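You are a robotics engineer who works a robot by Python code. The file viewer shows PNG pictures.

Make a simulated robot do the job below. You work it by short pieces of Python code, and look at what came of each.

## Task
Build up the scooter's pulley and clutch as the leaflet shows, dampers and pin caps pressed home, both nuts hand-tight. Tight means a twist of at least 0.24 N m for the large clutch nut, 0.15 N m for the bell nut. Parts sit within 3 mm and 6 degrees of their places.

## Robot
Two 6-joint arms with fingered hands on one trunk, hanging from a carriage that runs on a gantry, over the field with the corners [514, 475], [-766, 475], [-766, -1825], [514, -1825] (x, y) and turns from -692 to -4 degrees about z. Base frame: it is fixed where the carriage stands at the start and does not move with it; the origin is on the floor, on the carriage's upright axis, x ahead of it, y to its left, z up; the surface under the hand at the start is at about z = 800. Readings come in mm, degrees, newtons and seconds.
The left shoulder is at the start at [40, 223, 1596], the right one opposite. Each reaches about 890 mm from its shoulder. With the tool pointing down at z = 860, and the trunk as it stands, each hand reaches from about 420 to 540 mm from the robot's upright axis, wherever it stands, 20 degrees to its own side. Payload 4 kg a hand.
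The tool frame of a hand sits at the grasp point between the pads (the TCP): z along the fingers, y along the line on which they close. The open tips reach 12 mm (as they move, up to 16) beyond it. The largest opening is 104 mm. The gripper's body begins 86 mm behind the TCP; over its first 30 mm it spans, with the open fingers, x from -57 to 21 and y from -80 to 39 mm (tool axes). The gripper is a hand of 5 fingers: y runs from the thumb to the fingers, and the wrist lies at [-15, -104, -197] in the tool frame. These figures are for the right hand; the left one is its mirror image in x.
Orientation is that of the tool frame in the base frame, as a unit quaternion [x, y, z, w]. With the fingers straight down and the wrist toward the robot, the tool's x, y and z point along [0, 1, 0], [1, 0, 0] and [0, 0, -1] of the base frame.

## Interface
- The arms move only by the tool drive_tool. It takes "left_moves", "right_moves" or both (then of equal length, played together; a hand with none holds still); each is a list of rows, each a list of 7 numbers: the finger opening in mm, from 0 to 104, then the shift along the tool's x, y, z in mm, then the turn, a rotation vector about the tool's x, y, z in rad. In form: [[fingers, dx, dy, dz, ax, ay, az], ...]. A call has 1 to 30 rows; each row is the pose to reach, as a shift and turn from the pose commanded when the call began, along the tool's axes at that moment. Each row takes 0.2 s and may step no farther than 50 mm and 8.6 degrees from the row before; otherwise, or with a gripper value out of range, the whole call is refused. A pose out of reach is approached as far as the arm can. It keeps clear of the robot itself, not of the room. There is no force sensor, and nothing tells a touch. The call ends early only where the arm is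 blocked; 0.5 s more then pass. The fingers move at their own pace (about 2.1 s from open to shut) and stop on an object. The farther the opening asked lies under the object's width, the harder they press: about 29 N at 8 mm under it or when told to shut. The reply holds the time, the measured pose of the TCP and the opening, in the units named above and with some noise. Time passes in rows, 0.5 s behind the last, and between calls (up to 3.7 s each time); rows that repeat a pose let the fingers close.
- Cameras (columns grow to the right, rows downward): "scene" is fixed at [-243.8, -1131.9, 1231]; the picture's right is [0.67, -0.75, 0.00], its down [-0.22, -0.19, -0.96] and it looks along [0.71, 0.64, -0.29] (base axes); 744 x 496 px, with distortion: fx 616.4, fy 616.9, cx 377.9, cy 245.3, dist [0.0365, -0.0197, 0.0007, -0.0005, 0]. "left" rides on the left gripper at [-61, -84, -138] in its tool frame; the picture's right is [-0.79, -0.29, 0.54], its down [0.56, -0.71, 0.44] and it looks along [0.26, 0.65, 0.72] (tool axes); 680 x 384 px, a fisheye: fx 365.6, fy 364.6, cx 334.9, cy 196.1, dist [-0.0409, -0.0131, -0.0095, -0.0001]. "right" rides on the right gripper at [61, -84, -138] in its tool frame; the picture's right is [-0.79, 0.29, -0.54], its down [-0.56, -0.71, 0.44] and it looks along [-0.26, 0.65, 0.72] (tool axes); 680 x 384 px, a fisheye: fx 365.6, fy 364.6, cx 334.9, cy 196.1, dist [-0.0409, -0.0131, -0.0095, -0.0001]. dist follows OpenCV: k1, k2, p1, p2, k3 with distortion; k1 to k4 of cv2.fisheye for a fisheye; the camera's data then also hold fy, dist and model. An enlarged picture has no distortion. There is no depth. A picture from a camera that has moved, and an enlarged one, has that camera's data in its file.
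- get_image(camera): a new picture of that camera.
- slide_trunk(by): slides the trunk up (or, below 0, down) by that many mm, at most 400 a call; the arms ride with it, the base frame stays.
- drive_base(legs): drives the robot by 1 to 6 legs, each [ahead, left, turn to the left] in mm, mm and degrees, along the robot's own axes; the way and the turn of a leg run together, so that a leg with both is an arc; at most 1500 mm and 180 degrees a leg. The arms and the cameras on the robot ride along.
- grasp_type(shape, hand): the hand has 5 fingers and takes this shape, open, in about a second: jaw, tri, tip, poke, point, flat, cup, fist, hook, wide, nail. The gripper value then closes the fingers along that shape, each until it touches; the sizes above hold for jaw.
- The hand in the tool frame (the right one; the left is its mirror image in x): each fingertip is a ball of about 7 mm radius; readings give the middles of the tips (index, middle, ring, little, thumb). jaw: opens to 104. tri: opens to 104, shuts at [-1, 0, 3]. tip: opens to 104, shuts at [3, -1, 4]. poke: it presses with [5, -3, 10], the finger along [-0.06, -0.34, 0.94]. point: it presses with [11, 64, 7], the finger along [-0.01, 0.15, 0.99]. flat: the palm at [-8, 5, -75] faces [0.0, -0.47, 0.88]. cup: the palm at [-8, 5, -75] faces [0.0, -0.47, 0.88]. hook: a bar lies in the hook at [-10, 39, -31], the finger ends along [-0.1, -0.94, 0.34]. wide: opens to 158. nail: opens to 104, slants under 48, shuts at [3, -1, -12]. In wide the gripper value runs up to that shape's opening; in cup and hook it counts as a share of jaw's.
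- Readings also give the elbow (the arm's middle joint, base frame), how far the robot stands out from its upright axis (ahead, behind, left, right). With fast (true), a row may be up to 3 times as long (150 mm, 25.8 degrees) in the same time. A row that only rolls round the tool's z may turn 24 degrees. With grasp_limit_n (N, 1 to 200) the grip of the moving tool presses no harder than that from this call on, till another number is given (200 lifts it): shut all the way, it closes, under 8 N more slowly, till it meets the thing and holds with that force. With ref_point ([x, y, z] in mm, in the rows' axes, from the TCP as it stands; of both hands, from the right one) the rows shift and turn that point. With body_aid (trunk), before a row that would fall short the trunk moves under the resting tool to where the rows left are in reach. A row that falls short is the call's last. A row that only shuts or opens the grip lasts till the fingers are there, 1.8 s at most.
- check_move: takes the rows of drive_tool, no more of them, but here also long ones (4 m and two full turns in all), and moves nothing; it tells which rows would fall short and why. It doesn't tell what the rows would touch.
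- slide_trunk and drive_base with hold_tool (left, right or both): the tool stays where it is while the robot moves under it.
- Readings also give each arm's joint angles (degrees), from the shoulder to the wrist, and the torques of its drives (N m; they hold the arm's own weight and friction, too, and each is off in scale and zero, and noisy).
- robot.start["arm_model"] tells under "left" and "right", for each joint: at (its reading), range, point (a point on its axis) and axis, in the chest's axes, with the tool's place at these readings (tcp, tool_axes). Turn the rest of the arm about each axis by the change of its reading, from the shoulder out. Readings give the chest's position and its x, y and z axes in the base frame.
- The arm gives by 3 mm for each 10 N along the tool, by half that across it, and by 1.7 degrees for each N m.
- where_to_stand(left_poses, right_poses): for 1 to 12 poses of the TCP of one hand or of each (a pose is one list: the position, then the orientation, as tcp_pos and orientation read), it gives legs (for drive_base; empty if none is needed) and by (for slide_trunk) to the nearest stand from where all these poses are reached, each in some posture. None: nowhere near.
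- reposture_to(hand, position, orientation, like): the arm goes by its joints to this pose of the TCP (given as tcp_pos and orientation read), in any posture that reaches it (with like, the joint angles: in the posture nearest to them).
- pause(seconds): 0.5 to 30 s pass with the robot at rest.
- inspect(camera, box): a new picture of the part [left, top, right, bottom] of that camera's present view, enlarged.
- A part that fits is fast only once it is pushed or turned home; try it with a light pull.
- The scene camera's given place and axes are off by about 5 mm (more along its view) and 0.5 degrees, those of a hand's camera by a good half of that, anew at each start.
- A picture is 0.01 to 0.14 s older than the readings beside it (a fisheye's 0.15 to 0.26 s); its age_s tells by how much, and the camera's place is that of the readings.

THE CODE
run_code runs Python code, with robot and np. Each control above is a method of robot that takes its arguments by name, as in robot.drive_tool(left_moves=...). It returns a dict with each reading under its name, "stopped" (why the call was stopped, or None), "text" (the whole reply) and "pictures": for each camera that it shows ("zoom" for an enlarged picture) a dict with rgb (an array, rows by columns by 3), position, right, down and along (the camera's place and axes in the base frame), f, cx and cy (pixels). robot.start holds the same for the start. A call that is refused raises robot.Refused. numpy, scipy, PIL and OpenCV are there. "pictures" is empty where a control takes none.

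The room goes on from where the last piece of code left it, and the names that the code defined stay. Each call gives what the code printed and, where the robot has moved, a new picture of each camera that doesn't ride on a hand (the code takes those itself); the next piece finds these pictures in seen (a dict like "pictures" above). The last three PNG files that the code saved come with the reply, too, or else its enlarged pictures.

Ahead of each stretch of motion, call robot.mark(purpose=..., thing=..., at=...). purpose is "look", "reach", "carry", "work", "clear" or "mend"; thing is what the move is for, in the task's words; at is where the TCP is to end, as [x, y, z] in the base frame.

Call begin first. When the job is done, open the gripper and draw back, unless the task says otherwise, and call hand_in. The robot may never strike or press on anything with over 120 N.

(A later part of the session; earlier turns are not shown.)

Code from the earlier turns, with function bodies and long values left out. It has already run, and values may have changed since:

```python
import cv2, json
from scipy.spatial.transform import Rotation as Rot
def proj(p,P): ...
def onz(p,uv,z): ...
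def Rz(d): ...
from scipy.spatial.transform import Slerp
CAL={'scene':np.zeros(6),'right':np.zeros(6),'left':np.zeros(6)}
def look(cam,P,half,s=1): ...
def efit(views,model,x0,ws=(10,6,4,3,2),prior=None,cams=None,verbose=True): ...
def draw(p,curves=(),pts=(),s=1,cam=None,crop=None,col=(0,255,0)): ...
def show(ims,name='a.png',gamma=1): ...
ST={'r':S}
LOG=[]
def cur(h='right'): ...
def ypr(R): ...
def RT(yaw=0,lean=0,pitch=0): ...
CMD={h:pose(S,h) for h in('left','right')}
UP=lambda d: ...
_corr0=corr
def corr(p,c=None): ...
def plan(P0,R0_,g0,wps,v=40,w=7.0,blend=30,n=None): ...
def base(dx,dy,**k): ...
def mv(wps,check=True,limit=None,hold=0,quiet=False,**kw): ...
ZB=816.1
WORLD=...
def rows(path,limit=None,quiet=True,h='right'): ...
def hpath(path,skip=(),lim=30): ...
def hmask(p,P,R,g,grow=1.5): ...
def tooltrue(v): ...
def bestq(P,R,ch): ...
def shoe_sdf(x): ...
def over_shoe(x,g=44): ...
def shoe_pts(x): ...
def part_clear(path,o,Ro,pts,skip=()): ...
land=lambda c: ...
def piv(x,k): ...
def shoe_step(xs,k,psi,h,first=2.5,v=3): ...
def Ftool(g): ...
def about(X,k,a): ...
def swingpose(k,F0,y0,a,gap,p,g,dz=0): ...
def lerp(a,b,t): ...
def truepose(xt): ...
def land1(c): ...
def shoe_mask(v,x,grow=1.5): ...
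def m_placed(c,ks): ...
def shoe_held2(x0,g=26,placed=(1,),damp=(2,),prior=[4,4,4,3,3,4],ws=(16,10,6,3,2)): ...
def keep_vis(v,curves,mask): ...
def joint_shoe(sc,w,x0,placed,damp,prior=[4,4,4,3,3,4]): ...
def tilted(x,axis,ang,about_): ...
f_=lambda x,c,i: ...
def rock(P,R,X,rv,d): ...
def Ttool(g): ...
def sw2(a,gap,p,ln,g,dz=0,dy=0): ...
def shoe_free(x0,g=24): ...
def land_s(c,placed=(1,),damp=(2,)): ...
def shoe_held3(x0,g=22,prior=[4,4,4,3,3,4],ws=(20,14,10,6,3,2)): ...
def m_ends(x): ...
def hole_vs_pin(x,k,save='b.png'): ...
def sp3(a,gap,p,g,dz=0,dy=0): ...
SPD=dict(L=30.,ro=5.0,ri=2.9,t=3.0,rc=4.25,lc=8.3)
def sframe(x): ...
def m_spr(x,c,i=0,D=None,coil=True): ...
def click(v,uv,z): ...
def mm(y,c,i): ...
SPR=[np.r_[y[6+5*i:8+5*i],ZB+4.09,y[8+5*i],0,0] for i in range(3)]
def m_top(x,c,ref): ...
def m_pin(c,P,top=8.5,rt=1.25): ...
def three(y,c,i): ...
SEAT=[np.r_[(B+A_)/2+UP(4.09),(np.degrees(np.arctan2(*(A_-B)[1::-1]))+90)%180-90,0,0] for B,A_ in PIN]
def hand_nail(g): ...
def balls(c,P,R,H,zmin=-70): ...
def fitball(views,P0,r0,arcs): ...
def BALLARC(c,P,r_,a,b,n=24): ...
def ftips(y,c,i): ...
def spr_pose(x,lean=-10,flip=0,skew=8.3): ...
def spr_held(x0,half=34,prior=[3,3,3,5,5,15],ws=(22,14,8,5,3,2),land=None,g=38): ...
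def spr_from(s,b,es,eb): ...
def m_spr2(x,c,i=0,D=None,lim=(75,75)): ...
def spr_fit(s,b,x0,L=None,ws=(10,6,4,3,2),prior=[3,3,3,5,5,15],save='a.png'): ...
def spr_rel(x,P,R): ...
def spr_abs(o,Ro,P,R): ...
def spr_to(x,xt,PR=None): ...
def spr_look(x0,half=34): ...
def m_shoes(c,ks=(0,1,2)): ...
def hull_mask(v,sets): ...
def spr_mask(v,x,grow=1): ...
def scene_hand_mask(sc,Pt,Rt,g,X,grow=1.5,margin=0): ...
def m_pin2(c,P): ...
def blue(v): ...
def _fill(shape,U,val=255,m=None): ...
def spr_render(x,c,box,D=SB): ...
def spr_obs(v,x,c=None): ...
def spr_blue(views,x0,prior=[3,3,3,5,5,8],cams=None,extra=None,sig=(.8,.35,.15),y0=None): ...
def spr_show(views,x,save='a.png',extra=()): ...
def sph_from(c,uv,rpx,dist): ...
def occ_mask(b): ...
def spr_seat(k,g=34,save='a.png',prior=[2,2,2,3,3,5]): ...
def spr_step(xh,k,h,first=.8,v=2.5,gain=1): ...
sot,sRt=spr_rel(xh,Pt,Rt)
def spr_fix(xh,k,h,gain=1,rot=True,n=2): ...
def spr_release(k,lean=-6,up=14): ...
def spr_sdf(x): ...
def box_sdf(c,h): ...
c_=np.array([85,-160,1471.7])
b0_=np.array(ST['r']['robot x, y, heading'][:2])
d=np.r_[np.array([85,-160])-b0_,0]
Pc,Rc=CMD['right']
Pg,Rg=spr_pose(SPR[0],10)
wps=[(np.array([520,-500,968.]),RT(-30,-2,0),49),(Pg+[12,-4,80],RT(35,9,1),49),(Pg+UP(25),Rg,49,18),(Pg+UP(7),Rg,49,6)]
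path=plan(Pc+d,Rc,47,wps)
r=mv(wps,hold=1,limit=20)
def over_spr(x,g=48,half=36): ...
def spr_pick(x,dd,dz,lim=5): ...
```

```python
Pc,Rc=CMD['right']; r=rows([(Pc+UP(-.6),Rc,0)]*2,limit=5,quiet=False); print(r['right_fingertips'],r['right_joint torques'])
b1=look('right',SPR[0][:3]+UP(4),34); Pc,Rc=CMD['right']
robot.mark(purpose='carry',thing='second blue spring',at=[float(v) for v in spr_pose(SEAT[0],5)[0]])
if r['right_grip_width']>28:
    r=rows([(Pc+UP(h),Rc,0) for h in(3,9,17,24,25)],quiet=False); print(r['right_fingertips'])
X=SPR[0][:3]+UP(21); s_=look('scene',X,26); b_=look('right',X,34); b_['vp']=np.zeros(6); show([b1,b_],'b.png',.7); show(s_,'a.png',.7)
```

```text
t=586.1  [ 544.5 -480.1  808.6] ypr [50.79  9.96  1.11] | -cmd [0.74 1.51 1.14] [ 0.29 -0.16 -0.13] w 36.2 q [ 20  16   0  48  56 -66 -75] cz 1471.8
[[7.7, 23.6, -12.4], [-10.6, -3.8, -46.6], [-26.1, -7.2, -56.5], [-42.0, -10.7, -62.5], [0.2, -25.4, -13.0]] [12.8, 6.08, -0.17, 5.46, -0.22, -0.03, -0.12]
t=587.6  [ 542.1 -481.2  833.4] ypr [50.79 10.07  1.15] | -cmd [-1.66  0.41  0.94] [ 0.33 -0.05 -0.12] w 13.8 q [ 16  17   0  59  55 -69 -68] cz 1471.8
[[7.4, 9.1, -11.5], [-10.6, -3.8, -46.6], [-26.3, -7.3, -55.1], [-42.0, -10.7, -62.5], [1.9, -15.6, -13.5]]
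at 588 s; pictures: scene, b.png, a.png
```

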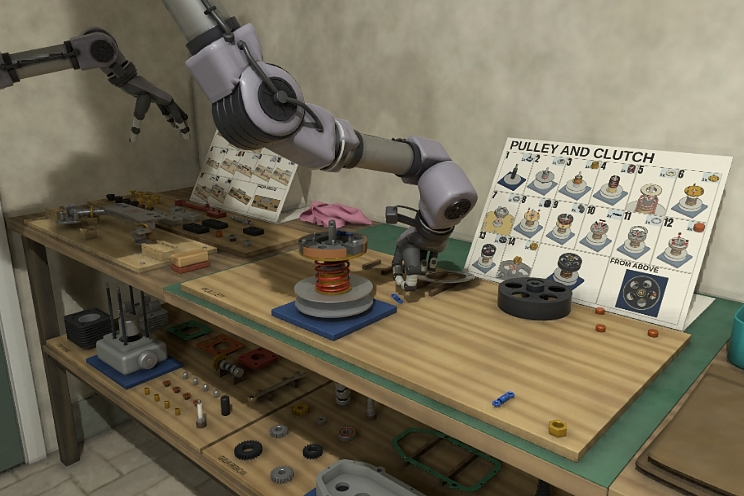

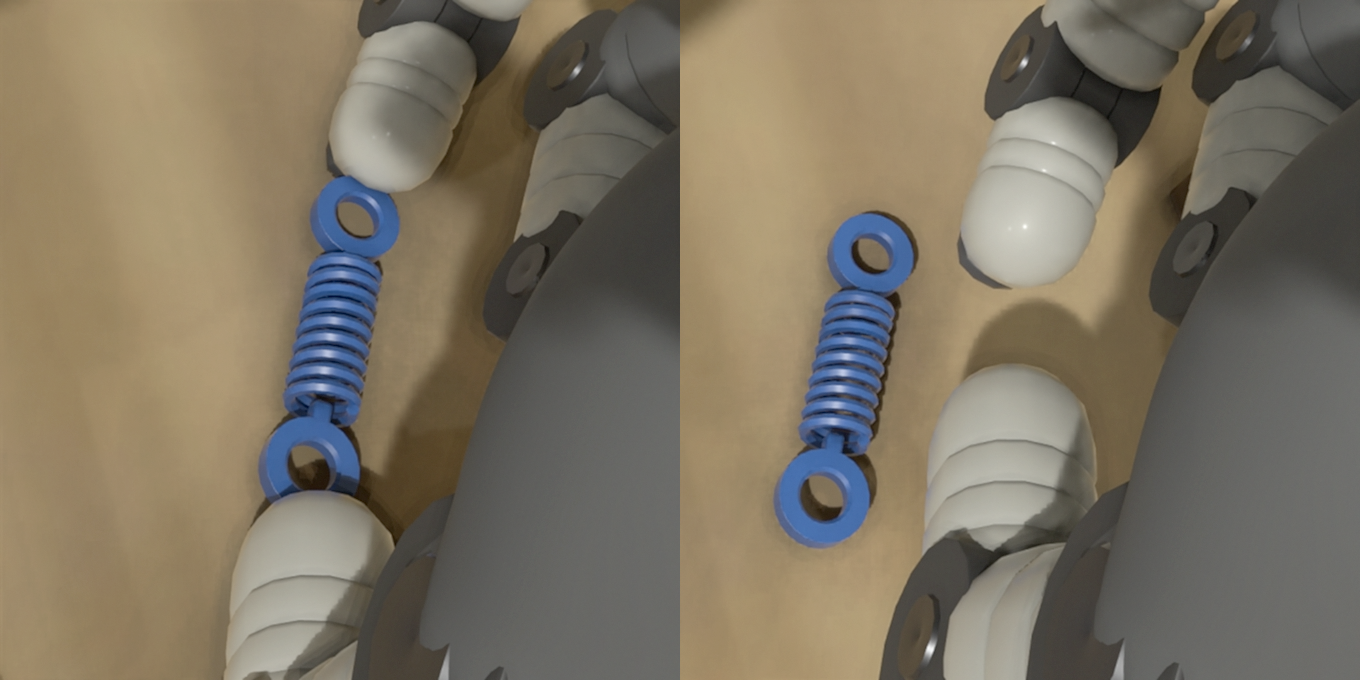

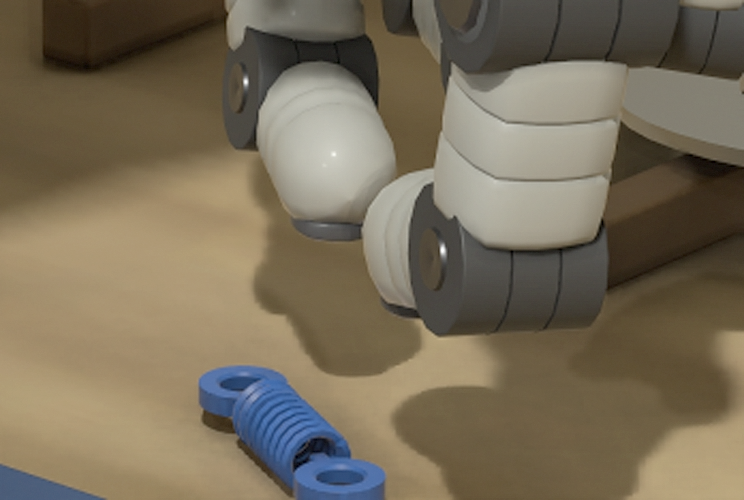

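```python
def spr_find(X,half=30,yaw0=None):
    s=look('scene',X,half); B=blue(s)>.5; n,lab,st,cen=cv2.connectedComponentsWithStats(cv2.dilate(B.astype(np.uint8),np.ones((9,9),np.uint8))); c=corr(s); u=proj(c,X)[0]
    j=1+np.argmin([np.linalg.norm(cen[i]-u) for i in range(1,n)]); ys,xs_=np.nonzero(B&(lab==j)); P=np.array([onz(c,(a,b),ZB+4.1) for a,b in zip(xs_[::25],ys[::25])]); C=P.mean(0)
    w_,V_=np.linalg.eigh(np.cov(P[:,:2].T)); yaw=np.degrees(np.arctan2(V_[1,1],V_[0,1])) if yaw0 is None else yaw0
    s['mask']=~(cv2.dilate((lab==j).astype(np.uint8),np.ones((21,21),np.uint8))>0)&B
    x=spr_blue([s],np.r_[C[:2],ZB+4.09,yaw,0,0],prior=[3,3,.01,15,.1,.1],sig=(2,1,.5,.2)); s.pop('mask')
    D=dict(SPD,ref=x); x=efit([s],lambda x,c,i:m_spr(x,c,i,D),x,prior=[1,1,.01,2,.3,3],ws=(4,3,2)); return x,s
x,s_=spr_find(np.array([534,-473,820.]),yaw0=60); show(draw(s_,m_spr(x,corr(s_))),'a.png'); print(x-SPR[0]); SPR[0]=np.r_[x[:4],0,0]
ch=np.array(ST['r']['chest position'])
for ln in(8,10,12):
    P,R=spr_pose(SPR[0],ln); print(ln,hpath([(P+UP(h),R,49) for h in(0,10,20)],skip=('board','mat')),bestq(P,R,ch)[0])
```

```text
fit [ 533.17 -474.48  820.19   61.36   -0.1    -0.18] ['93% in, med 0.21']
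[-8.21  4.76 -0.    2.27 -0.1  -0.18]
8 {'base': 7.0, 'plate': 19.1, 'pins': 21.3, 'dp1': 28.8, 's1': 11.8, 'stick1': 13.3, 'stick2': 14.8, 'ring': 26.9} 39
10 {'base': 7.1, 'plate': 23.1, 'pins': 25.9, 's1': 15.9, 'stick1': 12.0, 'stick2': 12.7, 'ring': 25.4} 37
12 {'base': 7.2, 'plate': 27.2, 's1': 20.1, 'stick1': 10.7, 'stick2': 10.7, 'ring': 24.0} 33
at 588 s; pictures: a.png
```

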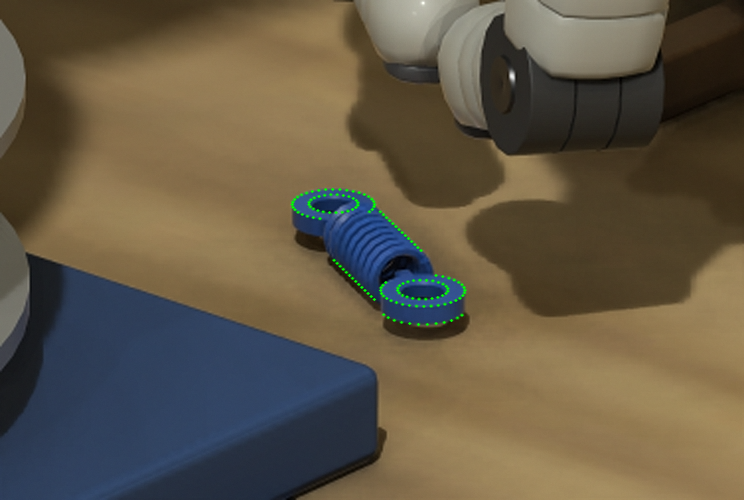

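```python
Pg,Rg=spr_pose(SPR[0],9); e=np.array([-1.3,-.5,.7]); C,Rs=sframe(SPR[0]); Pg=Pg+Rs@np.array([-2.2,0,0])
robot.mark(purpose='mend',thing='second blue spring',at=[float(v) for v in Pg])
Pc,Rc=CMD['right']
r=rows([lerp((Pc,Rc,49),(Pg-e+UP(20),Rg,49),t) for t in(.2,.5,.8,1)]+[(Pg-e+UP(h),Rg,49) for h in(17,13,9.5,7,6,6)],limit=20,quiet=False); print(r['right_fingertips'])
Pt,Rt,s_,b_=over_spr(SPR[0])
```

```text
t=590.4  [ 535.  -475.3  815.4] ypr [52.79  9.02  1.23] | -cmd [-0.11  1.89  0.81] [ 0.13  0.05 -0.37] w 48.8 q [ 16  16   0  55  55 -68 -73] cz 1471.8
[[9.0, 29.5, -10.8], [-10.6, -3.8, -46.6], [-26.3, -7.3, -55.1], [-42.0, -10.7, -62.5], [-0.4, -31.5, -12.9]]
vp [ 0.24 -1.09 -0.91] true-cmd [-1.39 -0.16  1.43]
tips in spring frame [[ 28.24   0.83   7.26]
 [-33.48   0.42   9.19]]
at 590 s; pictures: scene, a.png
```

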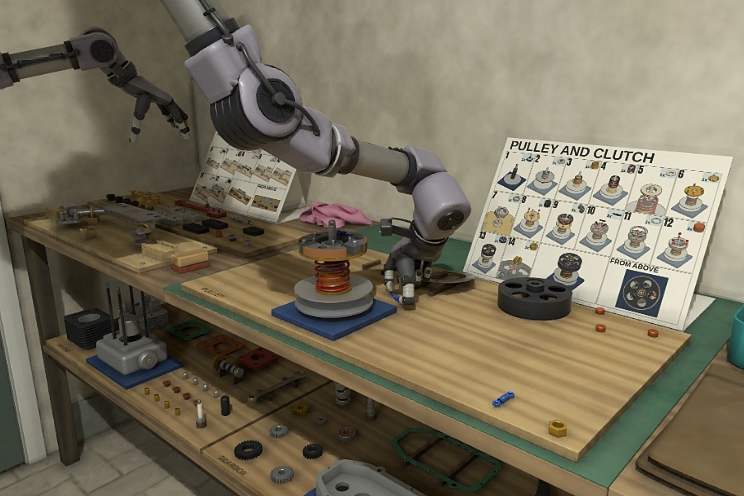

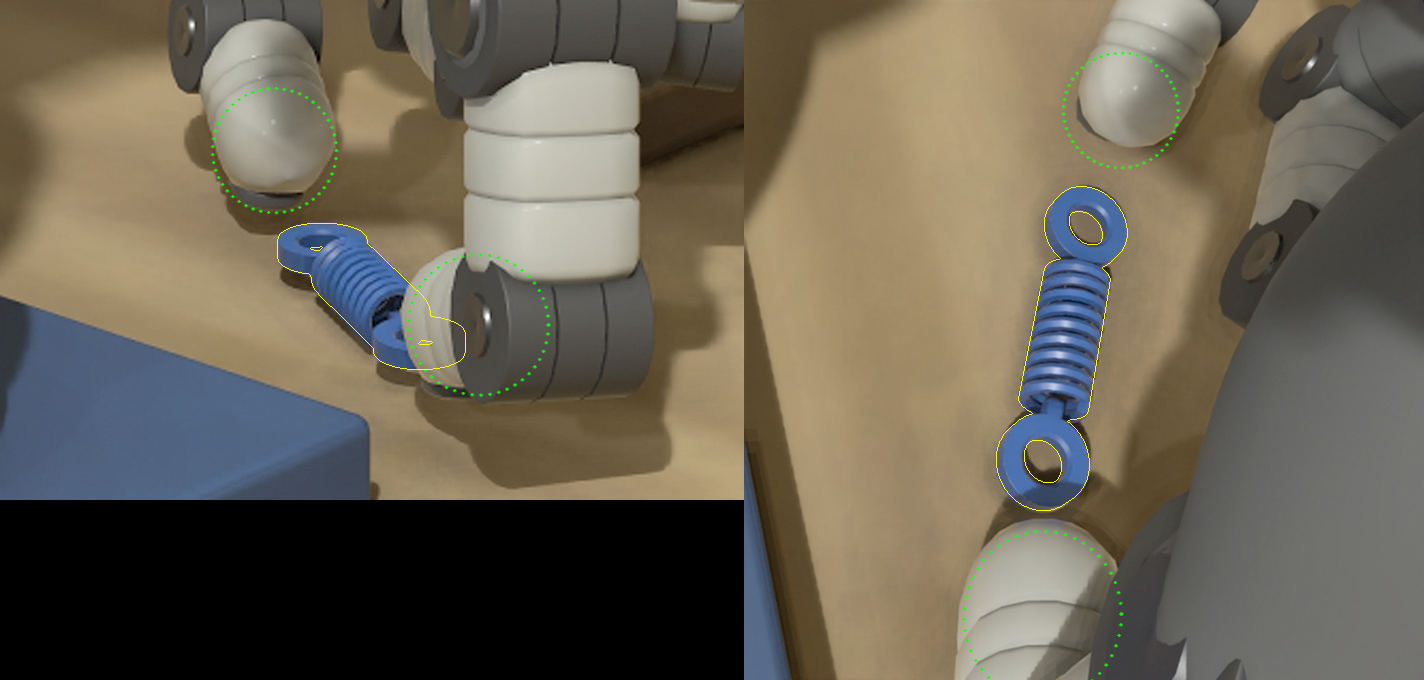

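```python
def spr_pick(x,dd,dz,pitch=-1.2,lim=5):
    Pc,Rc=CMD['right']; C,Rs=sframe(x); dd=Rs@np.r_[dd,0]; P1,R1=rock(Pc,Rc,Pc+Rc@[4.2,0,-8],Rs[:,1]*pitch,dd)
    r=rows([lerp((Pc,Rc,49),(P1+UP(-dz*.42),R1,49),.6),(P1+UP(-dz*.55),R1,49),(P1+UP(-dz*.82),R1,49),(P1+UP(-dz),R1,49),(P1+UP(-dz),R1,0),(P1+UP(-dz),R1,0)],limit=lim,quiet=False); print(r['right_joint torques'],LOG[-2]['right_joint torques'],np.array(r['right_fingertips'])[[0,4]].ravel())
    s1=look('scene',C+UP(4),26); b1=look('right',C+UP(4),34); show([draw(s1,m_spr(x,corr(s1))),b1['rgb']],'a.png',.7)
def spr_rise(x,hs=(.8,1.6,2.3,2.9,3.5,4.1,4.7,5.3)):
    Pc,Rc=CMD['right']; C,Rs=sframe(x); r=rows([(Pc+UP(h),Rc,0) for h in hs],quiet=False); print(np.array(r['right_fingertips'])[[0,4]].ravel())
    s1=look('scene',C+UP(4),26); b1=look('right',C+UP(4),34); show([draw(s1,m_spr(x,corr(s1))),b1['rgb']],'b.png',.7)
spr_pick(SPR[0],[-.3,0],7.3)
if ST['r']['right_grip_width']>33: spr_rise(SPR[0])
```

```text
t=592.2  [ 535.1 -476.   809.3] ypr [53.16  8.96 -0.04] | -cmd [0.05 1.29 2.02] [ 0.04 -0.18  0.  ] w 36.6 q [ 18  17   0  52  57 -67 -76] cz 1471.8
[12.43, 6.24, -0.13, 6.04, -0.16, -0.01, -0.14] [13.64, 5.55, -0.26, 6.71, -0.1, -0.03, -0.09] [  8.2  23.9 -10.7   1.6 -26.3 -12.7]
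t=593.9  [ 534.7 -477.   811.9] ypr [53.17  9.07 -0.  ] | -cmd [-0.35  0.29 -0.68] [ 0.08 -0.07  0.01] w 33.3 q [ 17  17   0  54  57 -67 -75] cz 1471.8
[  8.3  21.9 -11.9   0.4 -24.8 -12.9]
at 594 s; pictures: scene, a.png, b.png
```

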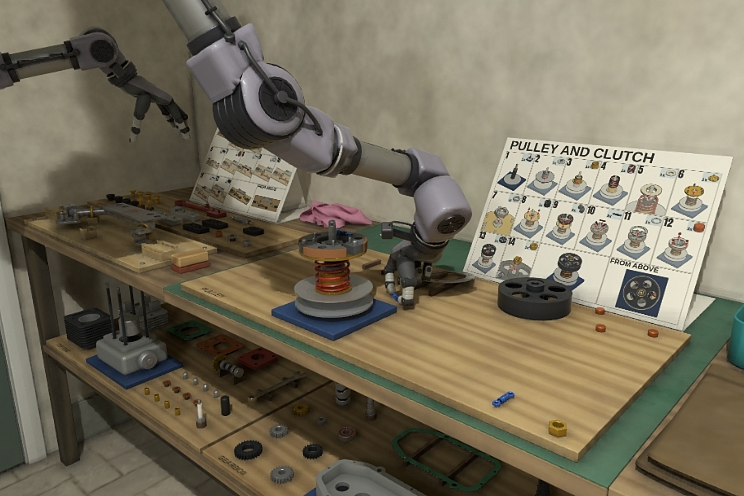

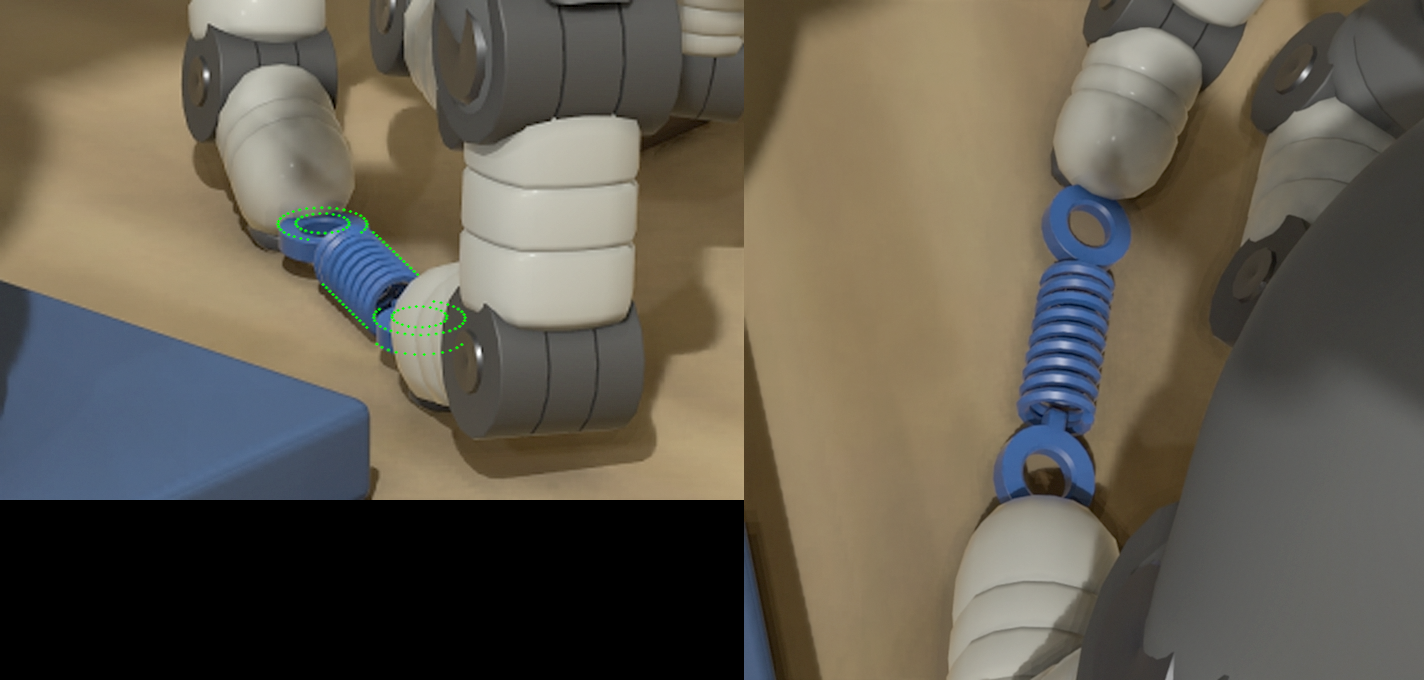

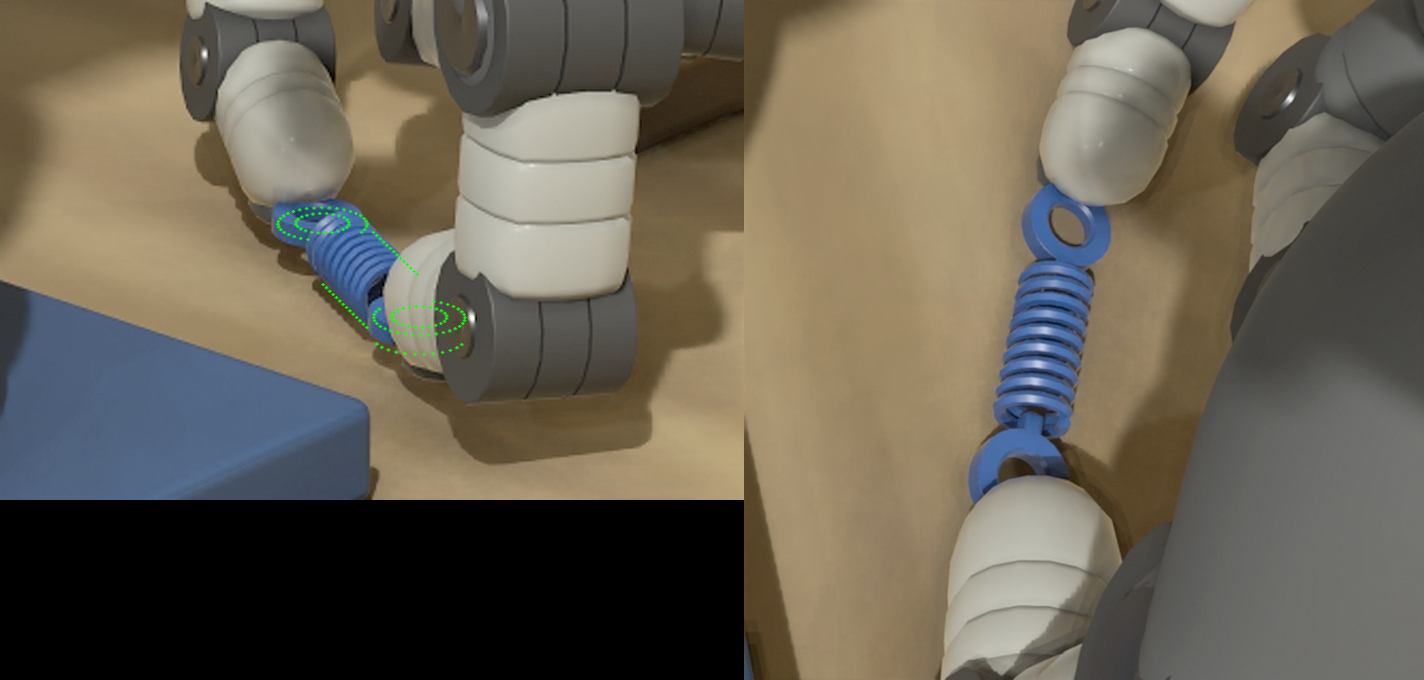

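```python
robot.mark(purpose='carry',thing='second blue spring',at=[float(v) for v in spr_pose(SEAT[0],0)[0]])
Pc,Rc=CMD['right']; r=rows([(Pc+np.array([.35,-.2,1])*h,Rc,0) for h in(3,9,17,24,25)],quiet=False); print(np.array(r['right_fingertips'])[[0,4]].ravel())
def spr_free(prior=[2,2,2,4,3,8]):
    P,R=cur(); X=P+R@sot; s=look('scene',X,23); b=look('right',X,36); b['vp']=np.zeros(6); Pt,Rt=tooltrue(b); xg=spr_abs(sot,sRt,Pt,Rt); b['mask']=occ_mask(b)
    x=spr_blue([b],xg,prior=[1,1,.5,4,2,8],sig=(1.5,.7,.3,.2)); o,Ro=spr_rel(x,Pt,Rt); print('in grip',o,'moved',o-sot,np.degrees(Rot.from_matrix(Ro@sRt.T).as_rotvec()),'pose',x)
    spr_show([s,b],x); return x,o,Ro,Pt,Rt
xh,o_,Ro_,Pt,Rt=spr_free()
```

```text
t=595.1  [ 544.  -481.7  837.2] ypr [53.18  8.99  0.21] | -cmd [ 0.2   0.59 -0.38] [-0.14 -0.    0.02] w 33.3 q [ 16  18   0  60  57 -70 -71] cz 1471.8
[  8.3  21.9 -11.9   0.4 -24.8 -12.9]
in grip [ 3.89  0.7  -7.51] moved [-2.91  0.95  0.25] [-2.38 -7.    3.58] pose [ 538.78 -481.3   845.78   61.79    2.18    0.94]
at 595 s; pictures: scene, a.png
```

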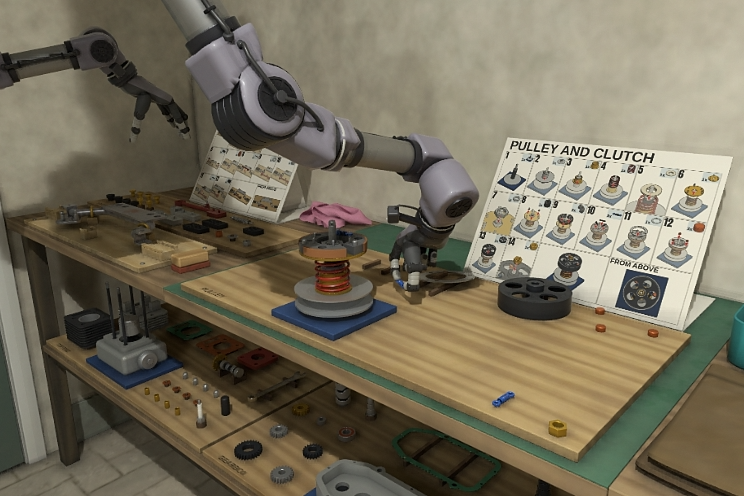

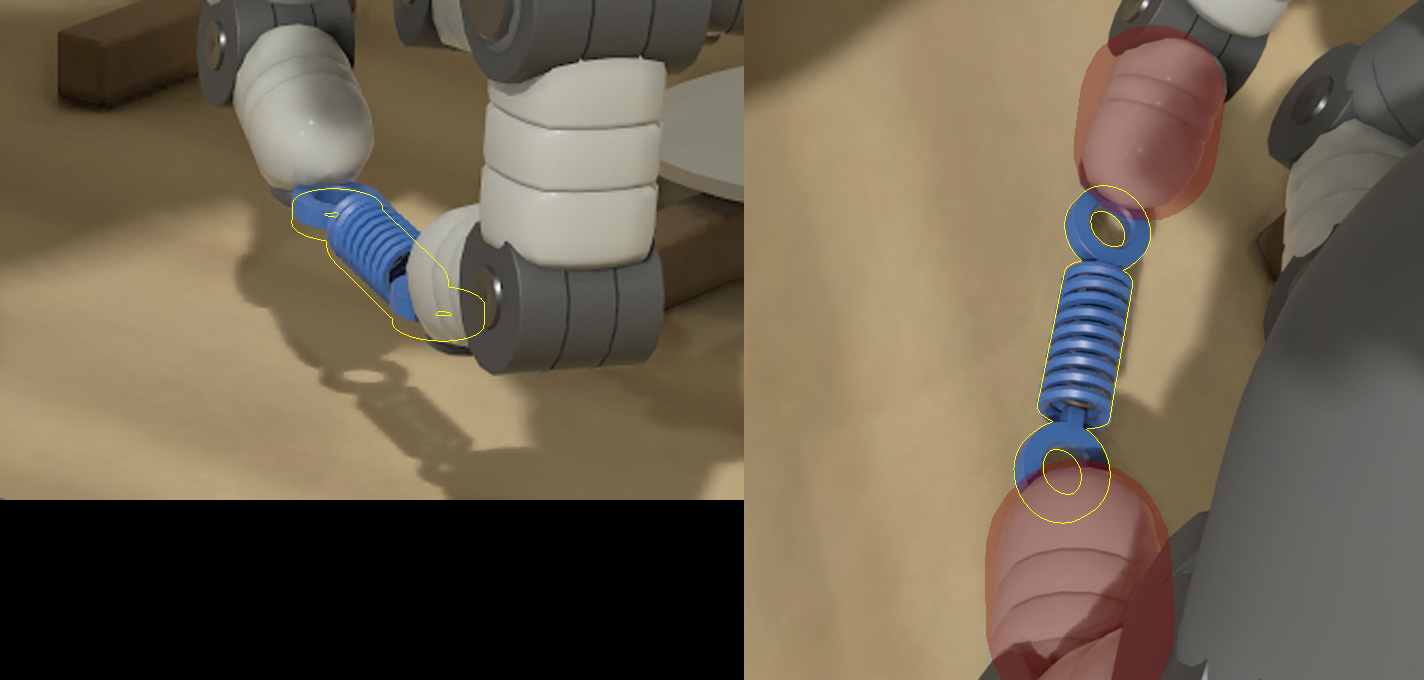

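```python
xh[4]=0; xh[5]=-4; xh[2]+=.7; sot,sRt=spr_rel(xh,Pt,Rt); so,sR=spr_rel(xh-np.r_[Pt-CMD['right'][0],0,0,0],*CMD['right'])
Pq,Rq=spr_to(spr_abs(so,sR,*CMD['right']),SEAT[0]+[1.3,.3,12,0,0,0]); print(Pq,ypr(Rq)); Pc,Rc=CMD['right']; sl=Slerp([0,1],Rot.from_matrix([Rc,Rq]))
wps=[(np.array([538,-495,900.]),sl(.1).as_matrix(),0,25),(np.array([490,-500,972.]),sl(.55).as_matrix(),0,28),(Pq+[4,-2,17],Rq,0,20),(Pq+UP(7),Rq,0,5),(Pq,Rq,0,3)]
path=plan(Pc,Rc,0,wps,w=6,blend=25); c_=hpath([(P,R,34) for P,R,g in path],skip=('board','mat')); print(len(path),c_)
if min(c_.values())>6:
    r=mv(wps,w=6,blend=25,hold=1); print(np.array(r['right_fingertips'])[[0,4]].ravel()); xh,s_,b_=spr_seat(0)
```

```text
[ 409.32 -464.73  953.91] [-24.6   13.03   0.71]
21 {'thread': 28.1, 'spindle': 22.4, 'plate': 13.2, 'cnut': 25.2, 'dp0': 17.7, 'pins': 13.2, 'dp1': 22.3, 's1': 8.0, 's0': 7.2, 'b1': 25.8}
t=599.6  [ 408.3 -463.5  953.9] ypr [-24.58  13.21   0.8 ] | -cmd [-1.02  1.23 -0.01] [0.2  0.01 0.02] w 31.0 q [-31   9   0 121  -2 -53  37] cz 1471.8
[  8.3  21.9 -11.1   0.4 -24.8 -12.9]
fit [ 0.   -0.01  0.   -0.    0.17 -0.85  0.57] ['76% in, med 0.55']
fit [ 0.   -0.01  0.   -0.   -0.33 -1.09  0.57] ['74% in, med 0.38']
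true-cmd [-2.96  1.17  0.46]
moved in grip [ 0.4  -1.21  0.29] [ 0.14  7.34 -0.07]
thumb eye (along, across, bottom over pin top) [-3.15  1.86  6.52]
index eye (along, across, bottom over pin top) [-2.93  1.64  6.78]
rise 0.5 roll 7.2
at 600 s; pictures: scene, a.png
```

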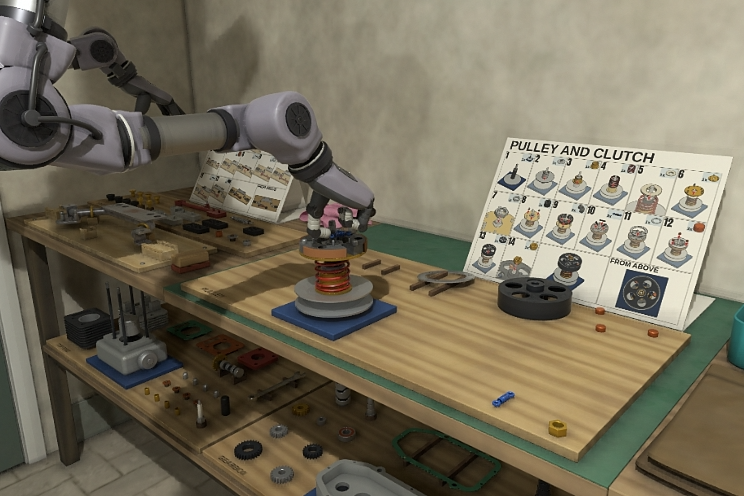

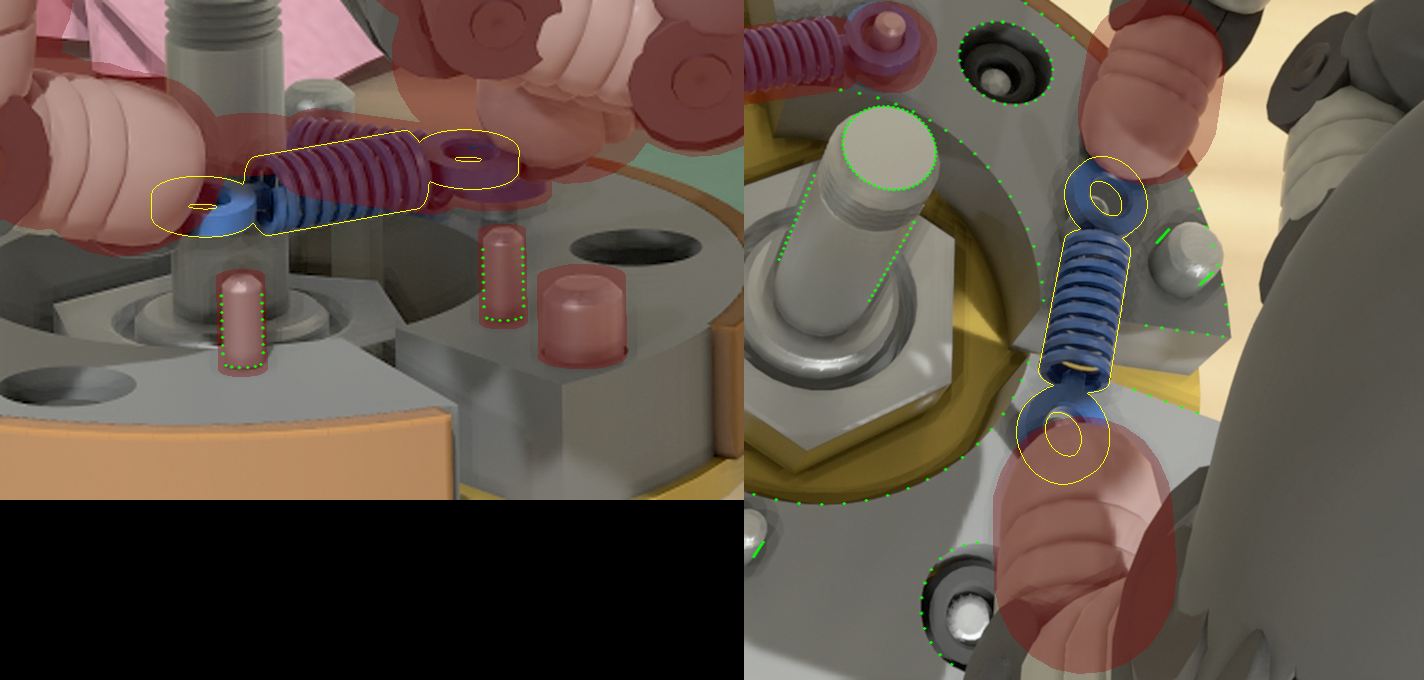

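```python
Pt,Rt=tooltrue(b_); sot,sRt=spr_rel(xh,Pt,Rt); x_=xh.copy(); x_[5]=11
r=spr_step(x_,0,2.4,gain=.85); xh,s_,b_=spr_seat(0)
```

```text
step [ 1.87 -2.69 -3.95]
t=601.3  [ 410.7 -467.6  951.8] ypr [-24.43   7.69   0.5 ] | -cmd [-0.49 -0.18  1.84] [ 0.2   0.02 -0.19] w 31.0 q [-29   5   0 120  -8 -56  33] cz 1471.8
fit [ 0.   -0.   -0.   -0.    0.6  -0.87 -0.43] ['68% in, med 0.40']
fit [ 0.   -0.   -0.   -0.    0.76 -0.88 -0.44] ['68% in, med 0.27']
true-cmd [-2.61  0.79  1.  ]
moved in grip [-0.12  0.13  0.16] [0.7  1.27 0.05]
thumb eye (along, across, bottom over pin top) [-0.05 -0.13  2.88]
index eye (along, across, bottom over pin top) [0.17 0.12 2.67]
rise -0.4 roll 3.4
at 601 s; pictures: scene, a.png
```

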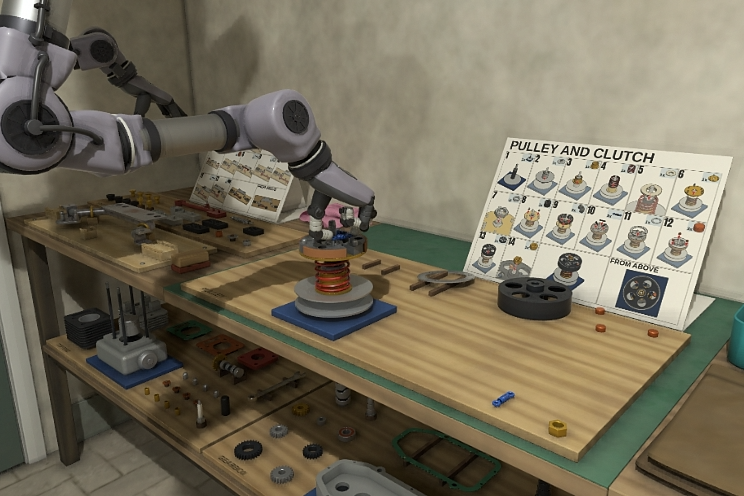

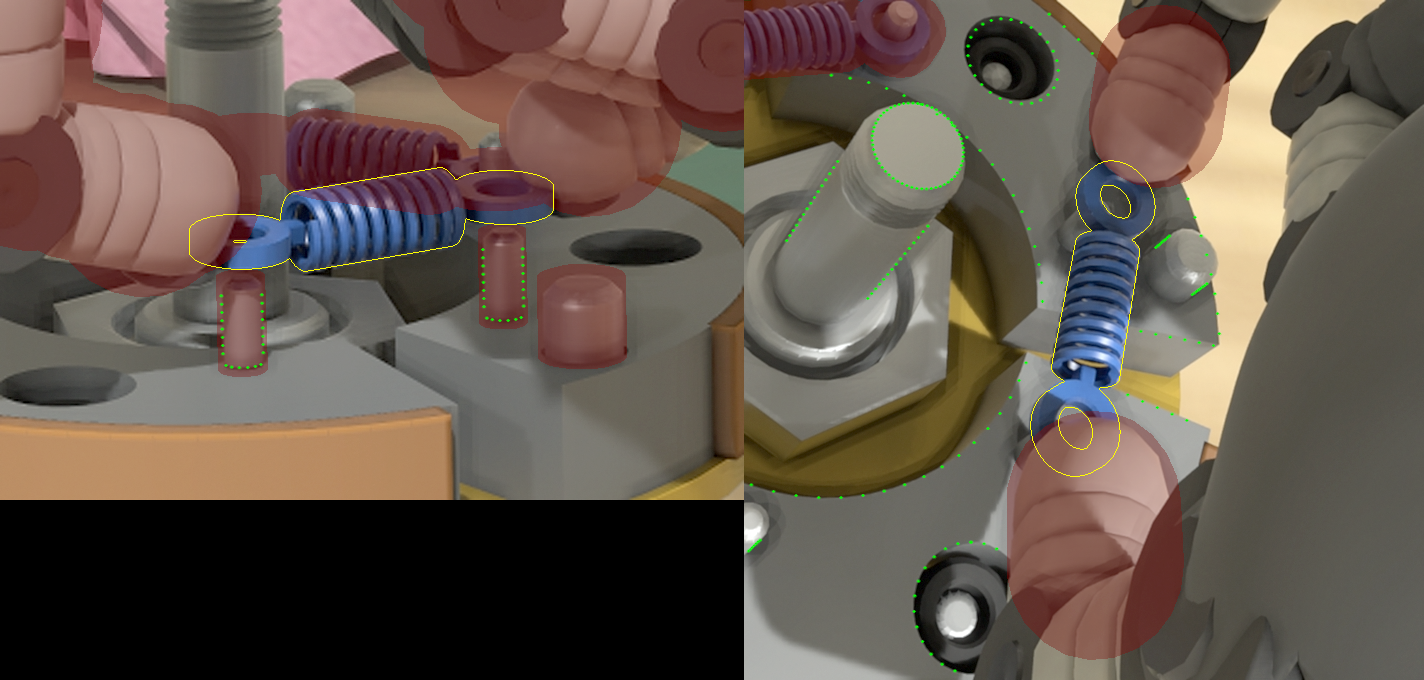

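```python
Pc,Rc=CMD['right']; r=rows([(Pc+UP(-h),Rc,0) for h in(1,2.2,3.3,4.3)],quiet=False); print(r['right_joint torques'],LOG[-2]['right_joint torques'])
xh,s_,b_=spr_seat(0); show([s_,b_],'b.png',.6)
```

```text
t=602.4  [ 410.  -466.7  946.9] ypr [-24.28   7.69   0.49] | -cmd [-1.19  0.72  1.24] [ 0.19  0.01 -0.03] w 31.0 q [-29   5   0 119  -8 -55  33] cz 1471.8
[2.07, 1.95, -0.18, 7.85, -1.22, 0.73, -0.06] [1.27, 2.35, -0.03, 8.2, -1.21, 0.65, -0.08]
fit [ 0.   -0.01 -0.   -0.    0.97 -1.02 -1.31] ['67% in, med 0.46']
fit [ 0.   -0.01 -0.   -0.    1.05 -1.07 -1.37] ['68% in, med 0.39']
true-cmd [-2.93  0.71  1.92]
moved in grip [-0.42  0.33  0.57] [ 0.28  0.61 -0.08]
thumb eye (along, across, bottom over pin top) [-0.15 -0.54 -1.01]
index eye (along, across, bottom over pin top) [ 0.07 -0.35 -1.1 ]
rise -0.2 roll 2.5
at 602 s; pictures: scene, a.png, b.png
```

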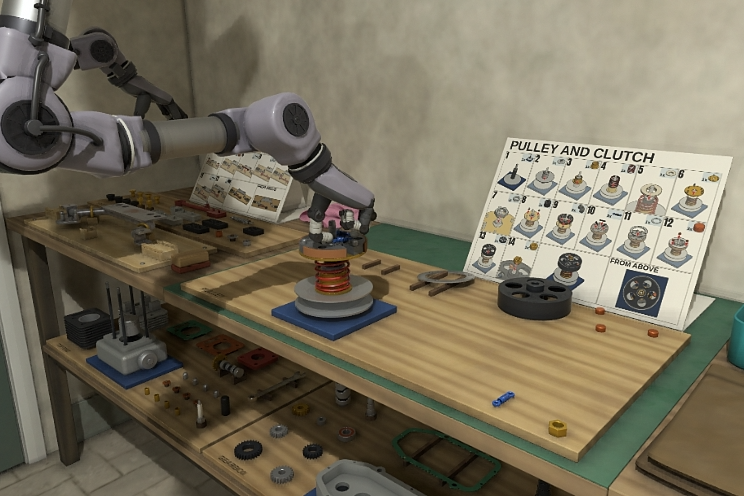

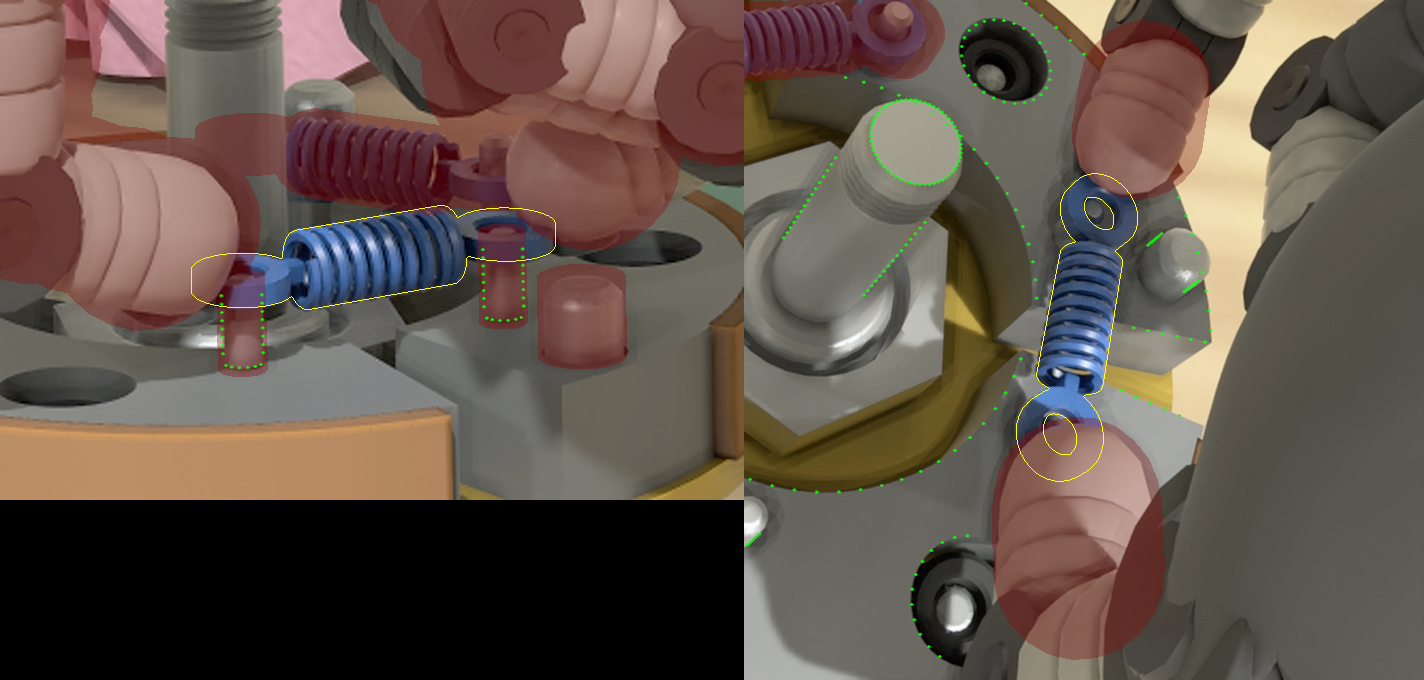

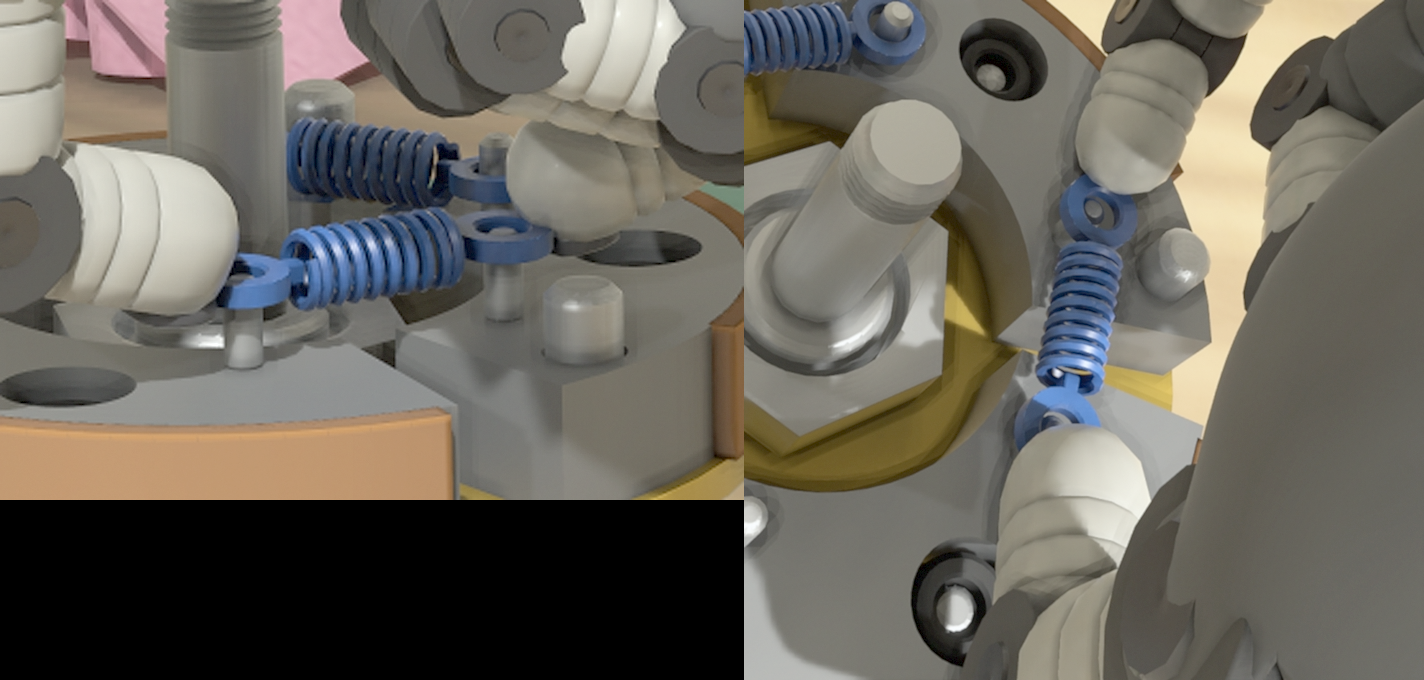

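```python
def spr_home(k,dd,dz,lean):
    Pc,Rc=CMD['right']; dd=Rz(SEAT[k][3])@np.r_[dd,0]
    r=rows([(Pc+dd+UP(-dz*t),Rc,0) for t in(.25,.65,1)],quiet=False); print(r['right_joint torques'])
    x,s,b=spr_seat(k,save='c.png'); show([s,b],'b.png',.6); C,R=sframe(x)
    if max(C[2]+R[2,0]*15*sg for sg in(-1,1))-1.24<955.21-2.3: spr_release(k,lean)
spr_home(0,[0,.35],2.5,0)
```

```text
t=603.2  [ 411.3 -466.9  943.9] ypr [-24.43   7.69   0.5 ] | -cmd [0.02 0.18 0.74] [ 0.2   0.02 -0.19] w 31.0 q [-28   4   0 118  -8 -54  33] cz 1471.8
[1.61, 2.63, -0.21, 8.02, -1.15, 0.72, -0.07]
fit [ 0.   -0.01  0.   -0.    0.47 -0.62 -0.25] ['70% in, med 0.50']
fit [ 0.   -0.01  0.   -0.    0.31 -0.75 -0.18] ['73% in, med 0.40']
true-cmd [-2.35  1.15  0.99]
moved in grip [-0.22  0.42  0.26] [ 0.33  1.14 -0.12]
thumb eye (along, across, bottom over pin top) [ 0.41  0.6  -4.14]
index eye (along, across, bottom over pin top) [ 0.63  0.72 -4.19]
rise -0.1 roll 3.0
t=606.1  [ 411.3 -466.7  957.1] ypr [-24.28   7.69   0.49] | -cmd [ 0.02  0.38 -0.06] [ 0.19  0.01 -0.03] w 48.9 q [-29   5   0 121  -8 -57  32] cz 1471.8
[[8.6, 29.5, -10.9], [-9.8, -3.9, -47.3], [-25.8, -6.5, -55.9], [-41.6, -9.4, -61.9], [0.6, -31.1, -13.5]]
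at 606 s; pictures: scene, c.png, b.png, a.png
```

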